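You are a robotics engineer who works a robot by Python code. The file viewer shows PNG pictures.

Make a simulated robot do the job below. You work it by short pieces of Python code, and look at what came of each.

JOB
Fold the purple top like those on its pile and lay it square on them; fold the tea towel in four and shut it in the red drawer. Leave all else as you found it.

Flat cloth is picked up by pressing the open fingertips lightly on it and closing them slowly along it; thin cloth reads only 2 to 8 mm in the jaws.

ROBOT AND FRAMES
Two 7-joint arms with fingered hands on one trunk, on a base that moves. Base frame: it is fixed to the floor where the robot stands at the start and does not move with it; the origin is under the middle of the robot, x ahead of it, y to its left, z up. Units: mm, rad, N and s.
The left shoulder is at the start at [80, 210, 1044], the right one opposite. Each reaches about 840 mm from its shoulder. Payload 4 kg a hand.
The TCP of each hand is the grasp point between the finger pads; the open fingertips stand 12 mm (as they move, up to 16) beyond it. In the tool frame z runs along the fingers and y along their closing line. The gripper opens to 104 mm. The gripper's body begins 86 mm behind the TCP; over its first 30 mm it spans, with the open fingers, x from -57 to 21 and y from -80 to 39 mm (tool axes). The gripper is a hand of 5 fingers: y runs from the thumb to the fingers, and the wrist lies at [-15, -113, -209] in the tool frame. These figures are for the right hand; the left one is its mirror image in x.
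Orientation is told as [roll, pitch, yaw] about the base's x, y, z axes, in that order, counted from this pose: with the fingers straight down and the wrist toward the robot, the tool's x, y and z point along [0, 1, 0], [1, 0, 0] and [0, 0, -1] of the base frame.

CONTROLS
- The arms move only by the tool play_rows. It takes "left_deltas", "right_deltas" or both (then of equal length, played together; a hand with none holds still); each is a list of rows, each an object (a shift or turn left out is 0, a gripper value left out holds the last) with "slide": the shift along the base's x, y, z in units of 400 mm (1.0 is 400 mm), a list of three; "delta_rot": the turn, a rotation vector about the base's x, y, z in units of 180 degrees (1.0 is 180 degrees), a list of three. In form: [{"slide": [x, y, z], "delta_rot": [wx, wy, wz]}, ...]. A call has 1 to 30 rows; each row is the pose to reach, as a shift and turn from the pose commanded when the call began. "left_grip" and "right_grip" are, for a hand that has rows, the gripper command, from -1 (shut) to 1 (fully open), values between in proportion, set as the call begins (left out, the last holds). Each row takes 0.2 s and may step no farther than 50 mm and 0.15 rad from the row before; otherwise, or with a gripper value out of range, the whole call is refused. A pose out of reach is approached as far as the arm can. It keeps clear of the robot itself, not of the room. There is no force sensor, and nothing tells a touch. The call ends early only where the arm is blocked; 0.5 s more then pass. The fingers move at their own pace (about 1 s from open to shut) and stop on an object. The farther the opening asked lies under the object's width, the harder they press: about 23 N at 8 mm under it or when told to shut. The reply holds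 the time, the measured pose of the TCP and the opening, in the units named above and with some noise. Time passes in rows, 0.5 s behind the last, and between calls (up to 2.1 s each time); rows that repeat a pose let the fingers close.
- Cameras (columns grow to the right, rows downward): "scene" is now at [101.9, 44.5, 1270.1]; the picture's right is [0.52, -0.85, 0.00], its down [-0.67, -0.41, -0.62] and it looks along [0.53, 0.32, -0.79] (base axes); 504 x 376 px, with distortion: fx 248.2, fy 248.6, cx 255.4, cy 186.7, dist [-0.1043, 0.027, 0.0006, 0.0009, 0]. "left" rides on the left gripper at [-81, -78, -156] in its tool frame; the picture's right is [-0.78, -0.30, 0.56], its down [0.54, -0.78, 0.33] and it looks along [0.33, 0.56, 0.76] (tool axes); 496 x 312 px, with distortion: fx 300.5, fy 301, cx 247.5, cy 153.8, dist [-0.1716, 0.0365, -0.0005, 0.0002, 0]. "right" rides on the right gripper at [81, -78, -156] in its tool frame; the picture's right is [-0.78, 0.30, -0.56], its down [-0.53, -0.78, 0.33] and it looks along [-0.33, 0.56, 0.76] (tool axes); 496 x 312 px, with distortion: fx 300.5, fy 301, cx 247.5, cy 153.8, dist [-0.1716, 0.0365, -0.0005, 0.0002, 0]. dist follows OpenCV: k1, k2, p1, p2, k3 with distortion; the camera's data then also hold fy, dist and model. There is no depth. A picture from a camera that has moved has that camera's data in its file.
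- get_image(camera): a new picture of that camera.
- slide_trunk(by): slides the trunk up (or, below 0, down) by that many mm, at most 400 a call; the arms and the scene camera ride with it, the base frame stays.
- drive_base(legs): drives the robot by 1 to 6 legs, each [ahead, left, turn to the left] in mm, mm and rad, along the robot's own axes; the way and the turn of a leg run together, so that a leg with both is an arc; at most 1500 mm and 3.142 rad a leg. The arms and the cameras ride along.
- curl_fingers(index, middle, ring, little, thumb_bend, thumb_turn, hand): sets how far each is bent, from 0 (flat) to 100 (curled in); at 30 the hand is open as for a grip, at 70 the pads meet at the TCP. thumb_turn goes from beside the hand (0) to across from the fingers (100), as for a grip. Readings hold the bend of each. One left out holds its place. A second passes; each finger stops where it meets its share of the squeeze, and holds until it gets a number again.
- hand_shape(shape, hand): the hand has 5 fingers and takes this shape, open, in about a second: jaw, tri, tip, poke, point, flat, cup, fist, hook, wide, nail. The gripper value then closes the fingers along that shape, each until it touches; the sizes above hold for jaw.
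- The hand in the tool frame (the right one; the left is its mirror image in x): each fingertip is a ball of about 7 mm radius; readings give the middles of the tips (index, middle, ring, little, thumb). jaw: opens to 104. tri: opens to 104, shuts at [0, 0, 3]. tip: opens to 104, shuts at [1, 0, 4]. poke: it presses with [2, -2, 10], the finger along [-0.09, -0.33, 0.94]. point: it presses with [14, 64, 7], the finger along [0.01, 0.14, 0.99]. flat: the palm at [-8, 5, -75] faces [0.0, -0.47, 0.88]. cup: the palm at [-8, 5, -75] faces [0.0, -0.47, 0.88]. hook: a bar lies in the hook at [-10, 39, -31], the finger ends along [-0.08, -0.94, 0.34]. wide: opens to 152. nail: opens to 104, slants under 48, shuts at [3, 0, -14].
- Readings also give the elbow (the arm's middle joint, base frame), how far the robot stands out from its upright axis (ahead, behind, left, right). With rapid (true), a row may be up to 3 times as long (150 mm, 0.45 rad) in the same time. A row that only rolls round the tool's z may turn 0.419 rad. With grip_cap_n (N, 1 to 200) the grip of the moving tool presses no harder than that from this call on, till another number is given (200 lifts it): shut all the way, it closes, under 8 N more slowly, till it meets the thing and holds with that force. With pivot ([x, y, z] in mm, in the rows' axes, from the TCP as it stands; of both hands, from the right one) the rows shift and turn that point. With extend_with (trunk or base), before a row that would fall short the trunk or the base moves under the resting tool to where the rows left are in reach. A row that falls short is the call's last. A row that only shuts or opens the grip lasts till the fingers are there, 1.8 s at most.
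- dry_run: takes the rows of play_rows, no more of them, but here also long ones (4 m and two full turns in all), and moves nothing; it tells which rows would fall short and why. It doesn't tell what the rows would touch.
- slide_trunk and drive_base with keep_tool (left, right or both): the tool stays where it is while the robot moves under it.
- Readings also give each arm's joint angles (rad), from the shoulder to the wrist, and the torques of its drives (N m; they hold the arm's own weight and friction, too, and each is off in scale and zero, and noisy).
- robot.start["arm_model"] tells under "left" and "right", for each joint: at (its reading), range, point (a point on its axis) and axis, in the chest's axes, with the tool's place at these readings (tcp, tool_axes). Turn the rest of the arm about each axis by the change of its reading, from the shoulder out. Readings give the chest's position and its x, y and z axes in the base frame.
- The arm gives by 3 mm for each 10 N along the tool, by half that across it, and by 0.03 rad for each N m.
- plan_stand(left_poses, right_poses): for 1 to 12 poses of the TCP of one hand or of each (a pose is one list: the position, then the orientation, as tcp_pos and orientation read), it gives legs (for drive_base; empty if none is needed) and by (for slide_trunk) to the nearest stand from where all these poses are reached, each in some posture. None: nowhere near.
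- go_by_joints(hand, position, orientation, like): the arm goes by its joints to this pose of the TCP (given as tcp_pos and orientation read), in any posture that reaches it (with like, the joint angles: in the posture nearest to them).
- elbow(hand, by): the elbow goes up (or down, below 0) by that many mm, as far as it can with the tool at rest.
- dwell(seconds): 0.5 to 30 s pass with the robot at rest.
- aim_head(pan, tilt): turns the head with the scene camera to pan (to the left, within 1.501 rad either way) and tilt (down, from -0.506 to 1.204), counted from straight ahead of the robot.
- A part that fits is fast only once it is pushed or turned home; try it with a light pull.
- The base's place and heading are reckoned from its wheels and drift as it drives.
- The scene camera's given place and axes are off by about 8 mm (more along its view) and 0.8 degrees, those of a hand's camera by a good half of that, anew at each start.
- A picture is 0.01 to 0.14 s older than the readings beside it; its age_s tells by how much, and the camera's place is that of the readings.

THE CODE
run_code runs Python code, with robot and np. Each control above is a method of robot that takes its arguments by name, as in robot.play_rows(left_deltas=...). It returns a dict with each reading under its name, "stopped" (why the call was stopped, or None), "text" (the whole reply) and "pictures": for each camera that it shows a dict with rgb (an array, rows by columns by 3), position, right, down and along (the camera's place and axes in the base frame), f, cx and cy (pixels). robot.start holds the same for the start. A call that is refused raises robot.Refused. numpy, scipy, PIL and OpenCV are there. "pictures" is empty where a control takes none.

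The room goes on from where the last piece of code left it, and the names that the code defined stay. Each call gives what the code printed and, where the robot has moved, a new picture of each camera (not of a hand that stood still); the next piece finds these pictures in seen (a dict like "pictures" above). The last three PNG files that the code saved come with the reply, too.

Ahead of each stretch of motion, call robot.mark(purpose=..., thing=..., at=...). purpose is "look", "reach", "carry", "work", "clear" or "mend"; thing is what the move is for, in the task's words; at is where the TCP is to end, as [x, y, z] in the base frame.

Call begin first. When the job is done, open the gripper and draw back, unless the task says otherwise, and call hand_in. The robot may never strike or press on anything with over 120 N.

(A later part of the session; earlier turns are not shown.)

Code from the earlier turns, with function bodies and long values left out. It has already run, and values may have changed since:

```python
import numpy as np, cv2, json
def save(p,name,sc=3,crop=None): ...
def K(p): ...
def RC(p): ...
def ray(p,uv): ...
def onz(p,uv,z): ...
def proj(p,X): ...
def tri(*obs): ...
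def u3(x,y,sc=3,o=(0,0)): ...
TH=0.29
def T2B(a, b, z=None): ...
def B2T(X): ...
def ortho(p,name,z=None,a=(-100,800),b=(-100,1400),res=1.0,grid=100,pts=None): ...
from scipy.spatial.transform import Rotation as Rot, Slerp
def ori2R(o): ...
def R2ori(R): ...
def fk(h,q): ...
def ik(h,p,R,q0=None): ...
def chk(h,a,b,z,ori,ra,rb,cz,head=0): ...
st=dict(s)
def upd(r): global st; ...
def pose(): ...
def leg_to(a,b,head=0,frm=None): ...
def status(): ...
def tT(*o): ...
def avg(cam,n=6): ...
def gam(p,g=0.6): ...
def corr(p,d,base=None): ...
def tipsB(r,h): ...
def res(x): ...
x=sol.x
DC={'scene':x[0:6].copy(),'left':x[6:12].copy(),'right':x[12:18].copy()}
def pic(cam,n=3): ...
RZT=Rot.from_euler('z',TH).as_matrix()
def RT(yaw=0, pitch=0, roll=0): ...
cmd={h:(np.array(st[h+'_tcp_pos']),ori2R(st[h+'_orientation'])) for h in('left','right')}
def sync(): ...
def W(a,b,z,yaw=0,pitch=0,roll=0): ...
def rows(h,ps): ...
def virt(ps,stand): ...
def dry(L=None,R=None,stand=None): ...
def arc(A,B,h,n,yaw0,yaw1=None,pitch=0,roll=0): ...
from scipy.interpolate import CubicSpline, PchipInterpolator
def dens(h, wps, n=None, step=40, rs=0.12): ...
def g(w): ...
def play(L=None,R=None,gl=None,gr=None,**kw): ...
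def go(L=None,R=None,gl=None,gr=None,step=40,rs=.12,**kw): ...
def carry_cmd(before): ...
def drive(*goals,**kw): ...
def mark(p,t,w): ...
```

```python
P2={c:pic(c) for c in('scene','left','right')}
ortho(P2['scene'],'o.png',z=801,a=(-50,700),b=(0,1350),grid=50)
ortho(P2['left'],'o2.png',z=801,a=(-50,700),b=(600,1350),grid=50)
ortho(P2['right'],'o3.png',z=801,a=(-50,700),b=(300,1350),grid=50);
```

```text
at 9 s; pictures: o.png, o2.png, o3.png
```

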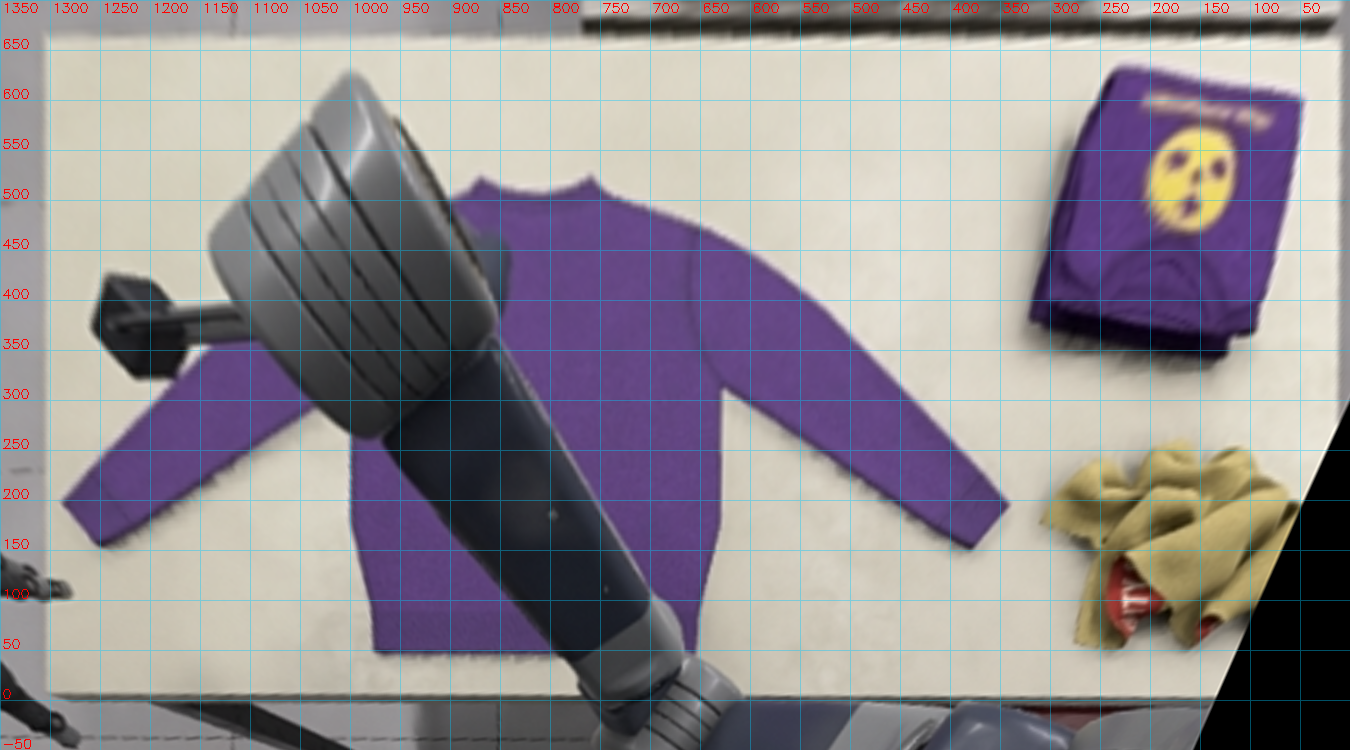

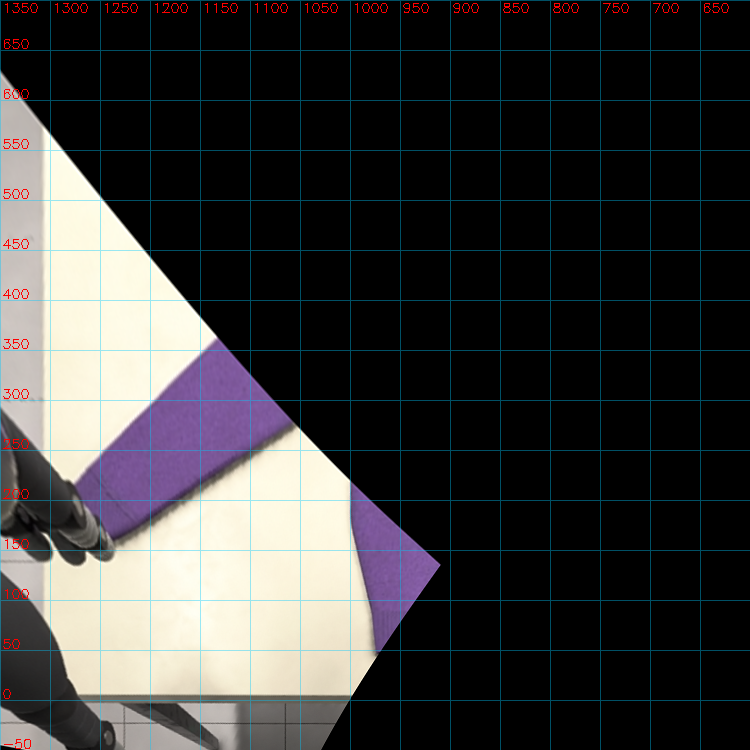

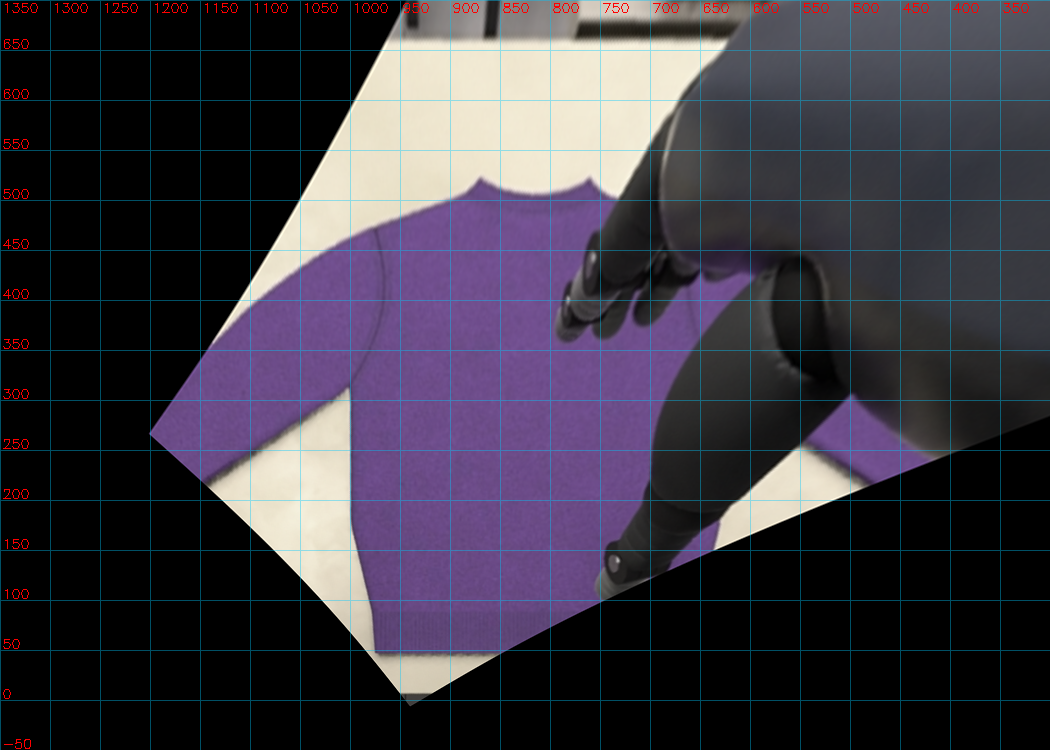

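```python
yl,yr=-.35,.6
Rp=[W(398,574,870,yr),W(398,574,810,yr)]+arc((398,574,810),(398,856,825),120,6,yr)+[W(398,856,900,yr)]
Lp=[W(92,663,860,yl),W(92,663,810,yl)]+arc((92,663,810),(92,770,825),45,6,yl)+[W(92,800,880,yl)]
t=dry(Lp,Rp);print(t)
Rw=[W(340,620,930,.5),W(398,574,865,yr),W(398,574,832,yr)]
Lw=[W(40,1000,920,-.1),W(85,720,880,yl),W(92,663,832,yl)]
a=dens('right',Rw,18);b=dens('left',Lw,18)
print(dry(b,a))
```

```text
every row is in reach
left fingertips at the last pose, as now bent (base frame): [[469.0, 855.0, 878.0], [471.0, 872.0, 877.0], [473.0, 889.0, 881.0], [471.0, 904.0, 900.0], [353.0, 868.0, 879.0]]
right fingertips at the last pose, as now bent (base frame): [[719.0, 1056.0, 897.0], [733.0, 1046.0, 896.0], [746.0, 1035.0, 900.0], [756.0, 1024.0, 919.0], [650.0, 961.0, 898.0]]
every row is in reach
left fingertips at the last pose, as now bent (base frame): [[508.0, 724.0, 830.0], [510.0, 741.0, 829.0], [512.0, 758.0, 833.0], [510.0, 773.0, 852.0], [392.0, 737.0, 831.0]]
right fingertips at the last pose, as now bent (base frame): [[799.0, 786.0, 829.0], [813.0, 776.0, 828.0], [827.0, 765.0, 832.0], [837.0, 754.0, 851.0], [731.0, 691.0, 830.0]]
at 9 s; pictures: scene
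```

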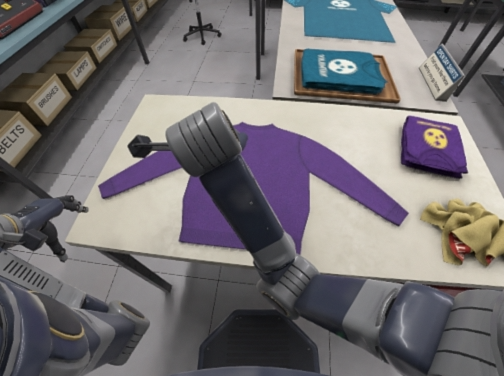

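```python
mark('reach','purple top',Rw[-1])
play(b,a,gl=52,gr=56)
status()
def fing():
    for h in('left','right'):
        print(h,st[h+'_width'],[B2T(t).round().tolist() for t in tipsB(st,h)],'dz',round(st[h+'_tcp_pos'][2]-cmd[h][0][2],1),'tq',st[h+'_joint torques'])
fing()
```

```text
t 13.9 robot [-275.597  730.928    0.103] chest z 1194.5 out [724.0, 270.0, 287.0, 348.0]
left [ 93.1 662.1 833.6] [-0.004 -0.003 -0.344] w 51.5 elb [-136.  954.  905.] q [-0.23  0.32 -0.86  1.79 -0.15 -1.48  0.66]
right [398.1 573.8 832.3] [0.    0.    0.601] w 55.3 elb [ 25. 560. 971.] q [-0.    0.79  0.35  1.    0.21 -1.3  -0.82]
left 51.5 [[122.0, 645.0, 830.0], [129.0, 662.0, 829.0], [134.0, 676.0, 834.0], [141.0, 690.0, 846.0], [62.0, 673.0, 831.0]] dz 1.6 tq [0.44, 6.5, 1.91, 6.02, -0.38, 0.62, -0.15]
right 55.3 [[423.0, 598.0, 828.0], [434.0, 584.0, 829.0], [444.0, 572.0, 833.0], [452.0, 560.0, 844.0], [369.0, 553.0, 829.0]] dz 0.3 tq [0.01, 13.19, -1.06, 5.3, 0.5, 0.62, 0.18]
at 14 s; pictures: scene, right, left
```

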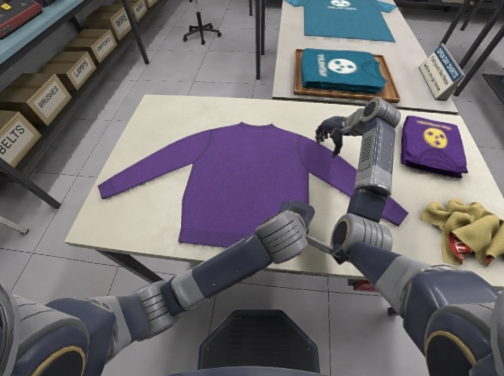

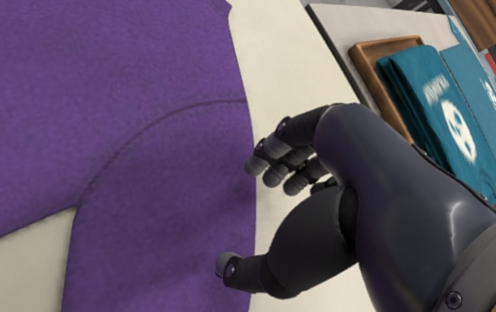

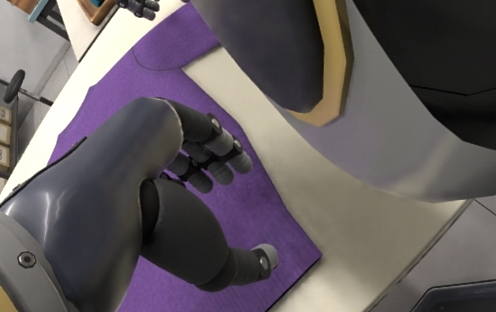

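```python
yl=-.6
mark('reach','purple top',W(398,574,811))
go([W(90,666,818,yl),W(90,666,811,yl)],[W(396,575,818,yr),W(396,575,811,yr)],step=8)
fing()
```

```text
left 51.5 [[114.0, 642.0, 809.0], [124.0, 657.0, 809.0], [133.0, 669.0, 813.0], [143.0, 681.0, 825.0], [63.0, 685.0, 809.0]] dz 2.0 tq [-0.08, 5.66, 1.38, 5.1, -0.14, 0.52, -0.06]
right 55.4 [[420.0, 601.0, 810.0], [430.0, 587.0, 810.0], [441.0, 575.0, 815.0], [449.0, 563.0, 825.0], [365.0, 556.0, 810.0]] dz 2.5 tq [0.03, 11.52, -1.43, 4.17, 0.18, 0.55, 0.1]
at 15 s; pictures: scene, right, left
```

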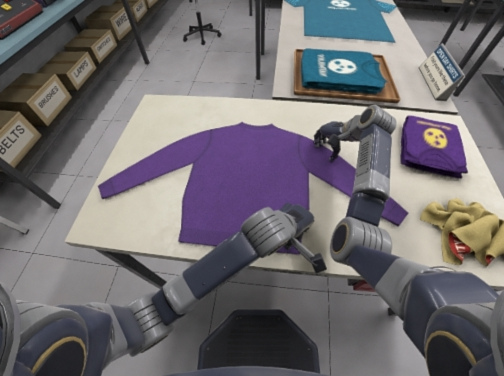

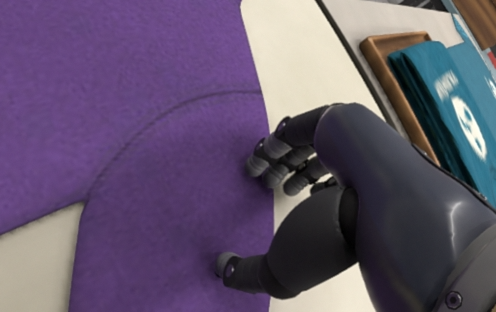

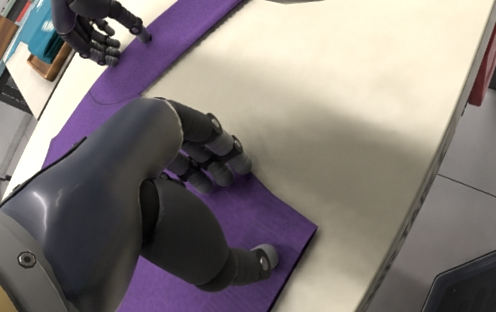

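```python
mark('reach','purple top',W(396,575,808))
play([W(90,666,808,yl)],[W(396,575,808,yr)]); fing()
play(gl=34,gr=36)
play(gl=18,gr=18); fing()
play(gl=0,gr=0); fing()
```

```text
left 51.9 [[115.0, 642.0, 809.0], [125.0, 657.0, 809.0], [134.0, 668.0, 813.0], [145.0, 680.0, 826.0], [64.0, 684.0, 809.0]] dz 5.1 tq [-0.19, 3.43, 0.94, 2.48, 0.04, -0.28, -0.16]
right 55.6 [[421.0, 600.0, 810.0], [431.0, 586.0, 810.0], [442.0, 575.0, 815.0], [450.0, 563.0, 825.0], [366.0, 555.0, 810.0]] dz 5.5 tq [-0.31, 9.76, -1.86, 2.6, -0.16, 0.2, 0.11]
left 21.8 [[99.0, 652.0, 808.0], [111.0, 666.0, 808.0], [117.0, 679.0, 813.0], [128.0, 692.0, 824.0], [74.0, 677.0, 810.0]] dz 4.6 tq [0.33, 3.14, 0.76, 2.66, -0.16, 0.33, -0.2]
right 21.8 [[403.0, 588.0, 810.0], [413.0, 576.0, 811.0], [423.0, 563.0, 811.0], [435.0, 554.0, 824.0], [391.0, 577.0, 814.0]] dz 3.7 tq [0.38, 10.26, -1.05, 4.11, -0.11, 0.43, 0.04]
left 12.9 [[96.0, 652.0, 808.0], [108.0, 666.0, 810.0], [114.0, 681.0, 811.0], [125.0, 693.0, 823.0], [87.0, 666.0, 812.0]] dz 3.3 tq [-0.08, 3.34, 0.86, 4.12, 0.04, 0.18, -0.13]
right 10.8 [[403.0, 590.0, 809.0], [409.0, 576.0, 809.0], [418.0, 561.0, 812.0], [428.0, 548.0, 825.0], [392.0, 578.0, 813.0]] dz 4.5 tq [0.37, 9.71, -1.46, 2.8, -0.32, 0.4, 0.04]
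at 18 s; pictures: scene, right, left
```

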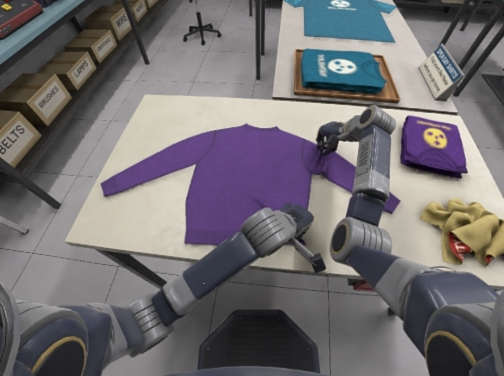

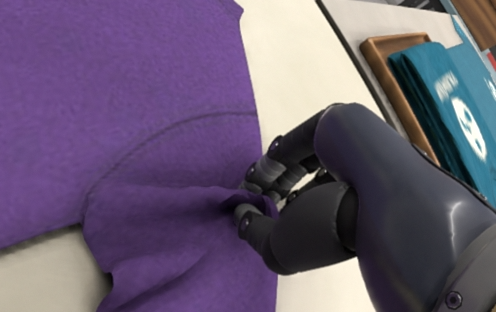

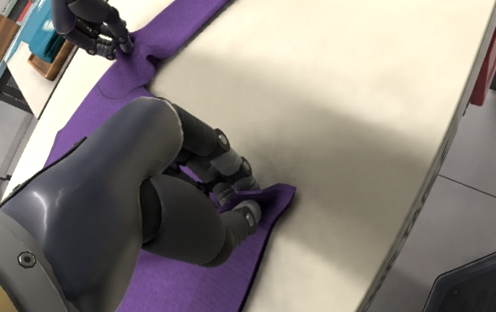

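```python
P3={c:pic(c) for c in('scene','left','right')}
ortho(gam(P3['scene'],.8),'o.png',z=801,a=(-50,700),b=(250,1350),grid=50,res=.8)
save(gam(P3['right'],.7),'r.png');save(gam(P3['left'],.7),'l.png')
```

```text
at 18 s; pictures: o.png, r.png, l.png
```

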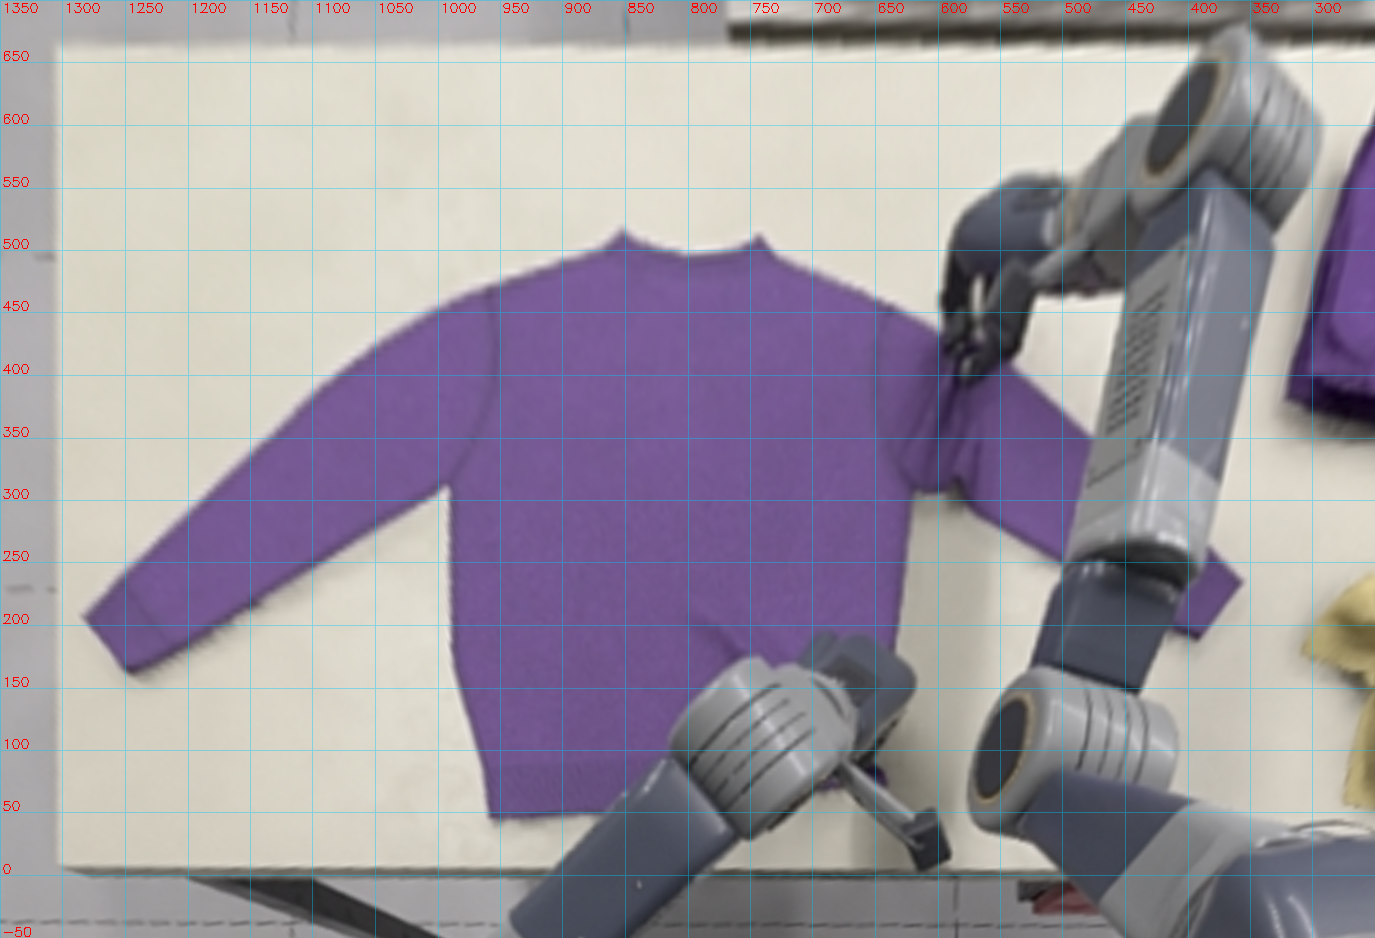

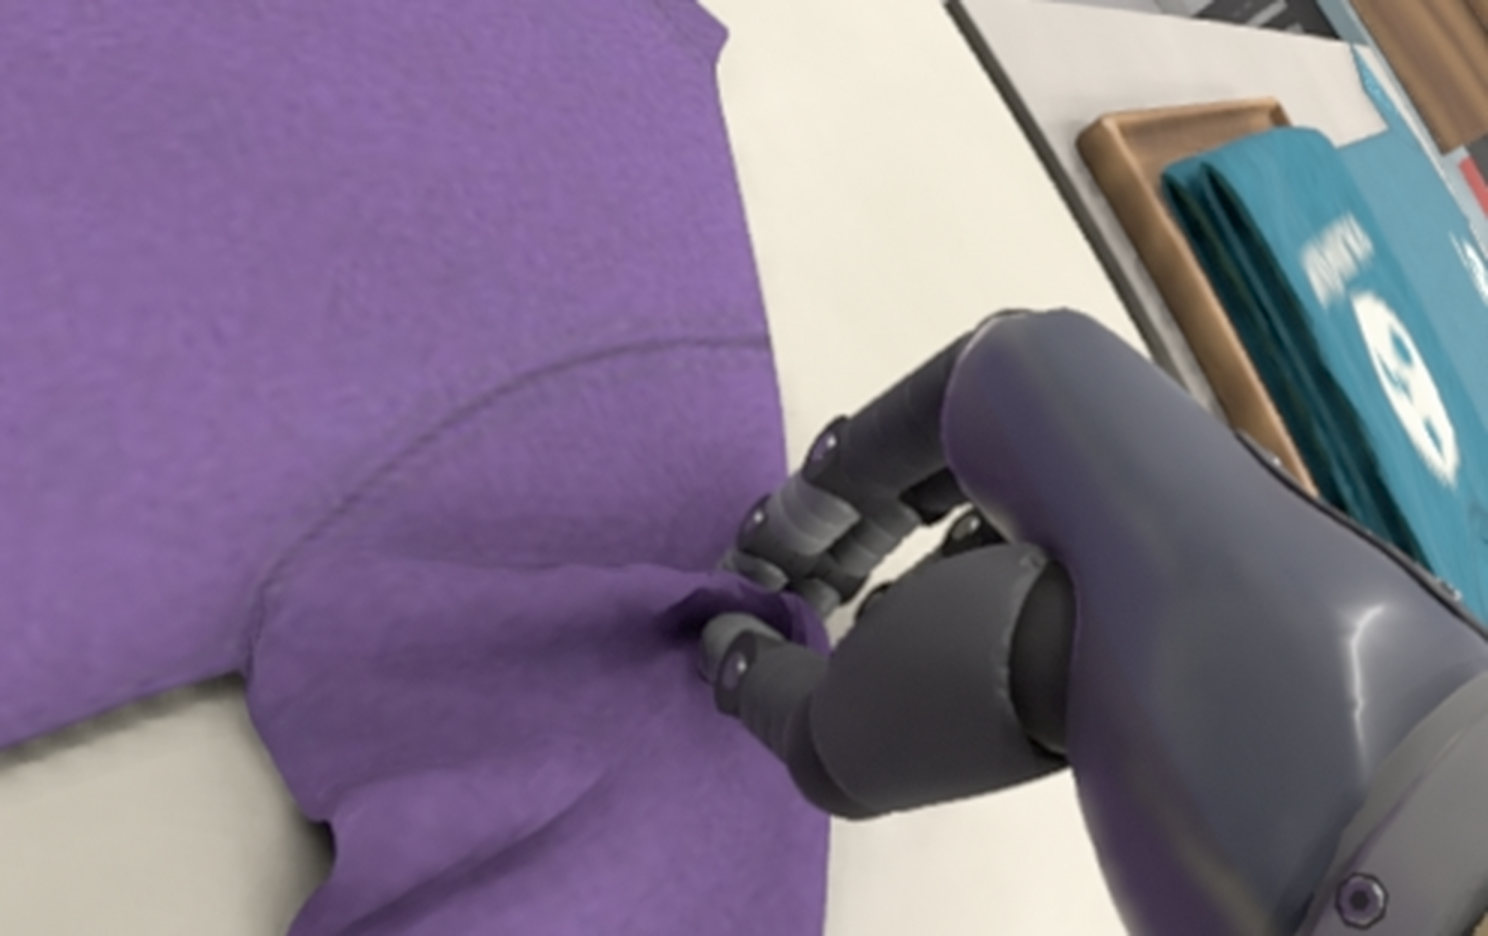

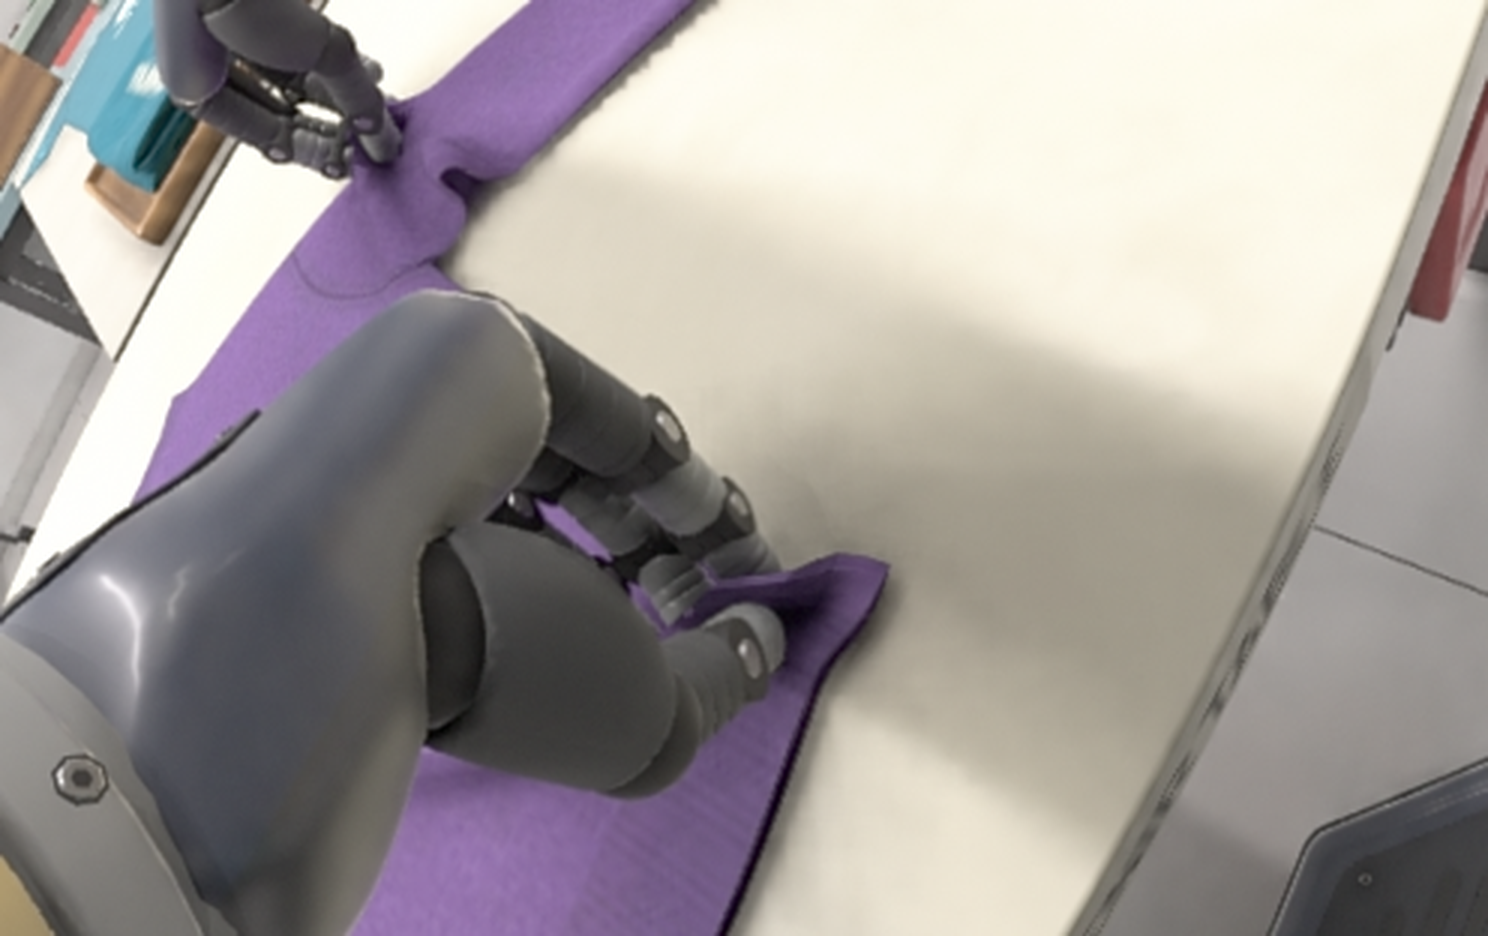

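```python
def W2(a,b,z,yaw=0,ta=0,tb=0):
    # yaw, then tilt about the table's a axis (ta) and b axis (tb)
    return (T2B(a,b,z),RZT@Rot.from_rotvec([ta,tb,0]).as_matrix()@ori2R([0,0,yaw]))
def arc2(A,B,h,n,y0,y1=None,ta=(0,0),tb=(0,0)):
    A=np.array(A,float);B=np.array(B,float);y1=y0 if y1 is None else y1;out=[]
    for t in np.linspace(0,1,n+1)[1:]:
        u=(1-np.cos(np.pi*t))/2; P=A+(B-A)*u; P[2]+=h*np.sin(np.pi*t)
        out.append(W2(*P,y0+(y1-y0)*t,ta[0]+(ta[1]-ta[0])*t,tb[0]+(tb[1]-tb[0])*t))
    return out
Rp=arc2((396,575,812),(402,815,830),105,14,yr,.45,ta=(0,-.15))
Lp=arc2((90,666,812),(86,752,830),32,14,yl,-.4,ta=(0,-.75))
print(dry(Lp,Rp)[:300])
mark('work','purple top',Rp[-1])
play(Lp,Rp); fing()
def look(z=805,a=(-50,700),b=(350,1350),hands=('left','right'),res=.8):
    global PP
    PP={c:pic(c) for c in('scene',)+tuple(hands)}
    ortho(gam(PP['scene'],.75),'o.png',z=z,a=a,b=b,grid=50,res=res)
    for h in hands: save(gam(PP[h],.7),h[0]+'.png',2)
look()
```

```text
every row is in reach
left fingertips at the last pose, as now bent (base frame): [[430.0, 810.0, 834.0], [433.0, 824.0, 824.0], [431.0, 837.0, 814.0], [433.0, 857.0, 815.0], [416.0, 817.0, 830.0]]
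right fingertips at the last pose, as now bent (base frame): [[708.0, 979.0, 825.0], [716.0, 967.0, 82
left 3.2 [[94.0, 742.0, 836.0], [101.0, 755.0, 825.0], [102.0, 771.0, 814.0], [108.0, 789.0, 815.0], [83.0, 752.0, 832.0]] dz 1.9 tq [-0.34, 0.42, -0.46, 6.01, 0.89, 0.02, -0.12]
right 3.0 [[407.0, 826.0, 824.0], [411.0, 811.0, 827.0], [413.0, 794.0, 832.0], [421.0, 783.0, 847.0], [394.0, 818.0, 829.0]] dz 0.2 tq [0.62, 15.87, -1.15, 5.59, -0.31, 1.13, 0.11]
at 22 s; pictures: scene, right, left, o.png, l.png, r.png
```

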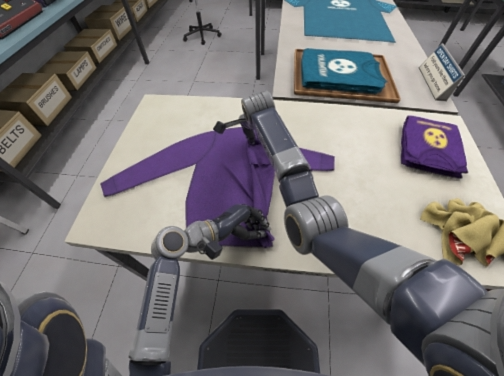

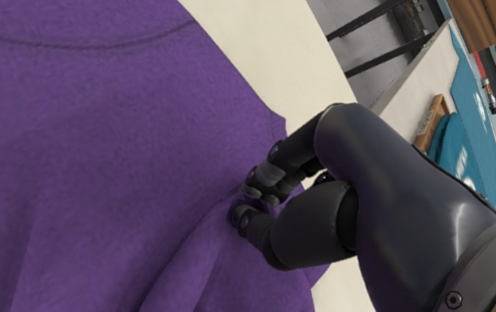

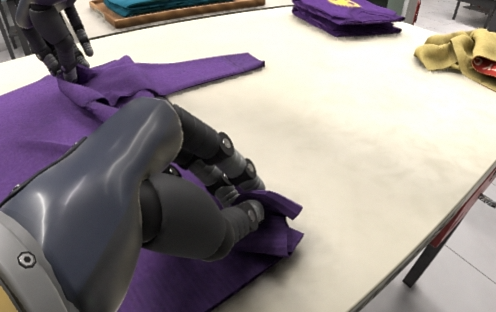

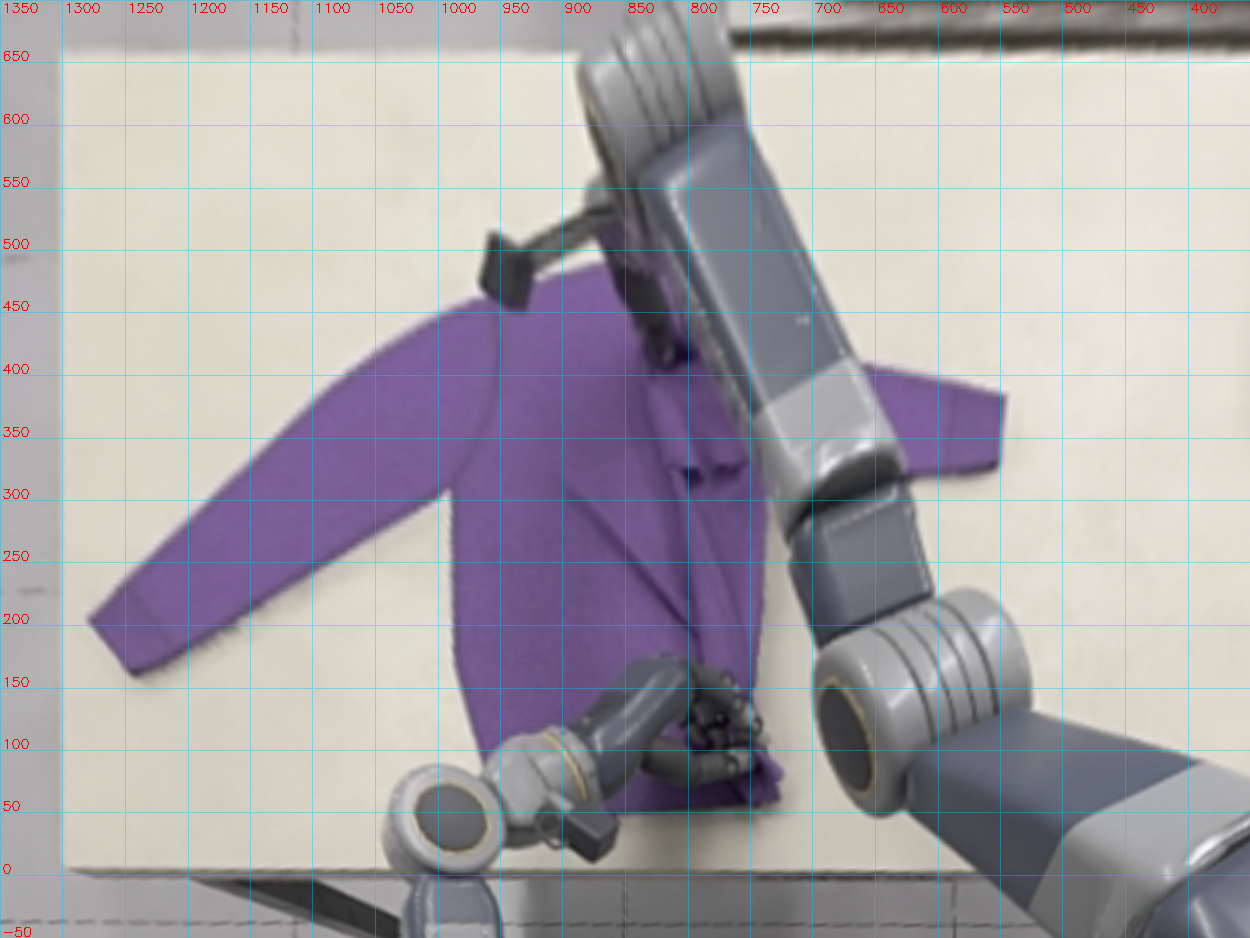

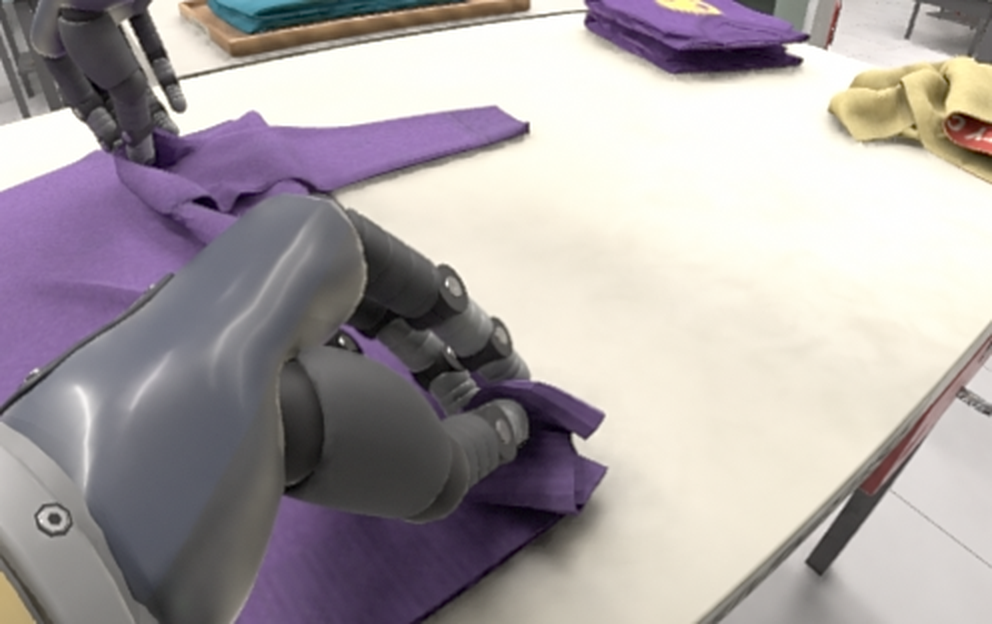

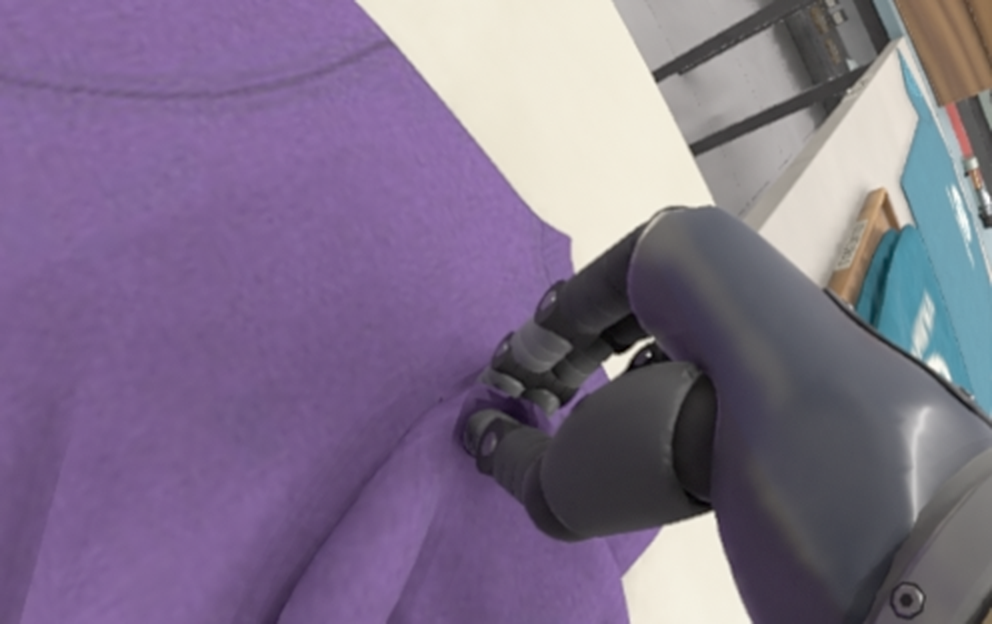

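```python
Lw=[W2(88,735,868,-.5,-.4),W2(86,760,920,-.6,0)]
Rw=[W2(402,765,925,.45,-.05),W2(404,765,1000,.45,0)]
a=dens('right',Rw,10);b=dens('left',Lw,10);print(dry(b,a)[:200])
mark('mend','purple top',Rw[-1])
play(b,a);fing();look()
```

```text
every row is in reach
left fingertips at the last pose, as now bent (base frame): [[425.0, 814.0, 916.0], [430.0, 832.0, 917.0], [429.0, 850.0, 920.0], [435.0, 864.0, 933.0], [413.0, 824.0, 920.0]]
ri
left 3.1 [[92.0, 749.0, 917.0], [102.0, 766.0, 918.0], [107.0, 784.0, 921.0], [115.0, 795.0, 934.0], [83.0, 763.0, 920.0]] dz 1.7 tq [-0.77, 5.35, 1.01, 4.57, 0.28, 0.42, -0.12]
right 3.0 [[412.0, 774.0, 995.0], [416.0, 759.0, 997.0], [418.0, 741.0, 999.0], [426.0, 728.0, 1013.0], [399.0, 765.0, 999.0]] dz 0.5 tq [0.56, 16.32, -1.92, 5.07, -0.04, 1.27, 0.16]
at 25 s; pictures: scene, right, left, o.png, l.png, r.png
```

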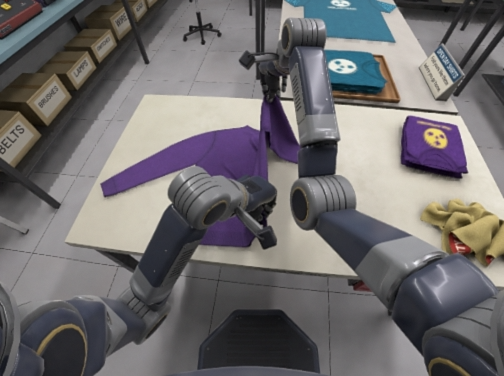

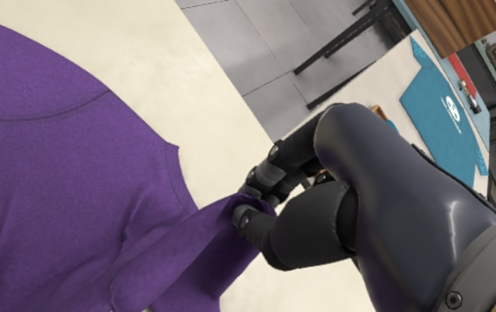

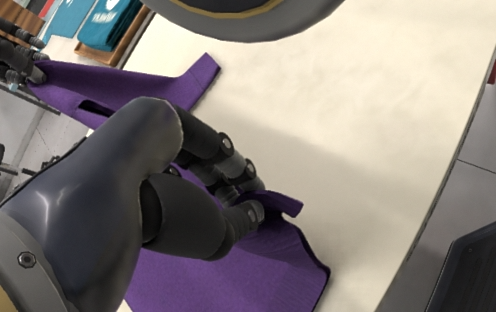

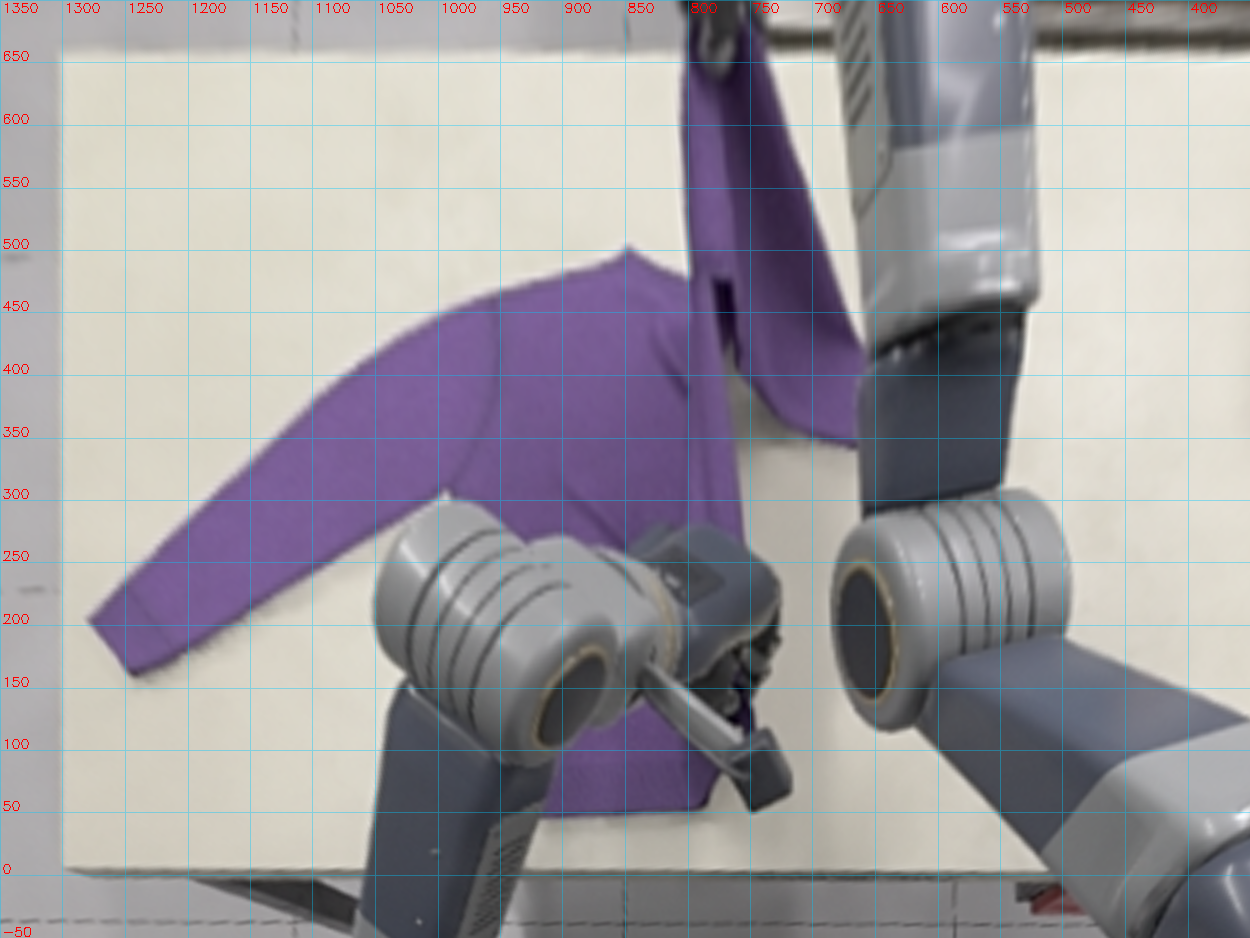

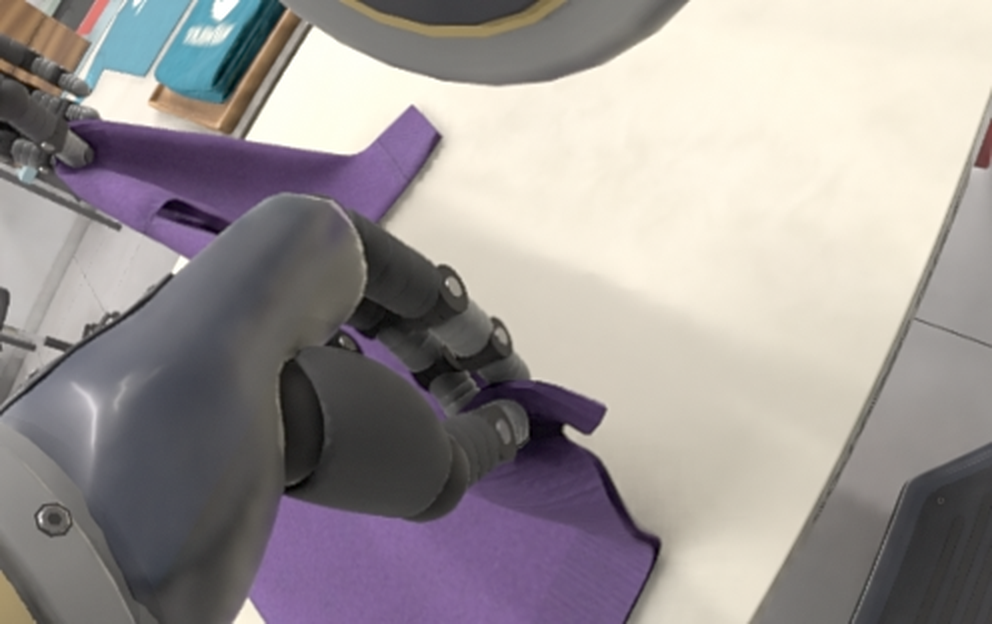

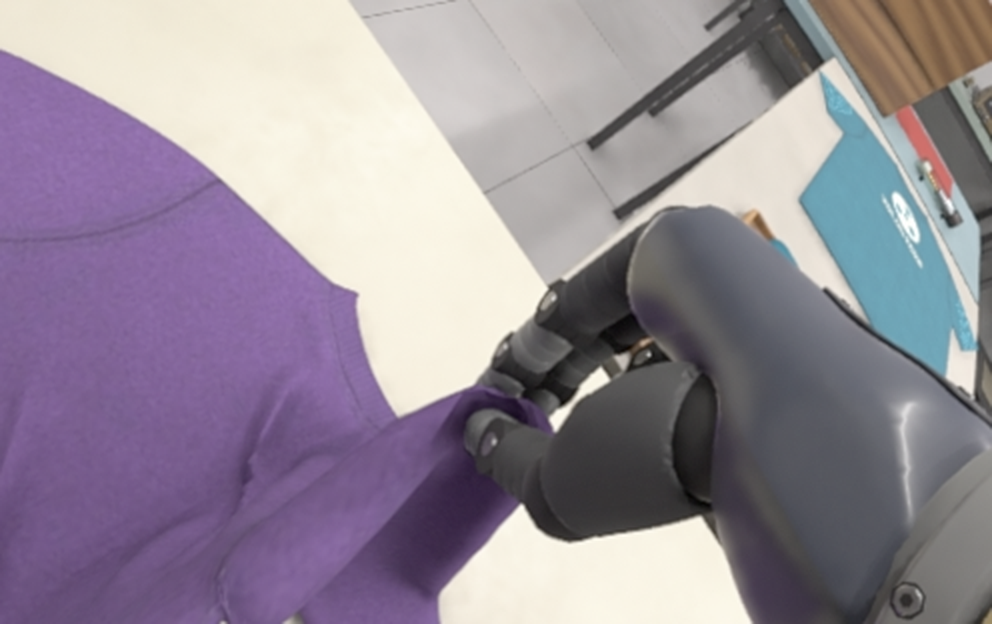

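```python
Lw=[W2(88,735,893,-.5,-.45),W2(90,716,858,-.4,-.95)]
Rw=[W2(412,725,970,.45,0),W2(416,705,932,.45,-.1)]
a=dens('right',Rw,9);b=dens('left',Lw,9);print(dry(b,a)[:200])
mark('work','purple top',Rw[-1])
play(b,a);fing();look()
```

```text
every row is in reach
left fingertips at the last pose, as now bent (base frame): [[443.0, 775.0, 865.0], [446.0, 788.0, 851.0], [444.0, 800.0, 838.0], [445.0, 820.0, 835.0], [430.0, 781.0, 858.0]]
ri
left 3.1 [[98.0, 707.0, 867.0], [104.0, 718.0, 854.0], [106.0, 730.0, 841.0], [111.0, 749.0, 837.0], [86.0, 716.0, 860.0]] dz 2.5 tq [-0.43, -0.53, -0.81, 5.99, 1.0, -0.28, -0.12]
right 2.9 [[424.0, 712.0, 925.0], [428.0, 698.0, 928.0], [430.0, 680.0, 933.0], [437.0, 669.0, 947.0], [411.0, 704.0, 930.0]] dz -0.5 tq [0.7, 15.94, -1.65, 5.62, -0.21, 1.56, 0.15]
at 28 s; pictures: scene, right, left, o.png, l.png, r.png
```

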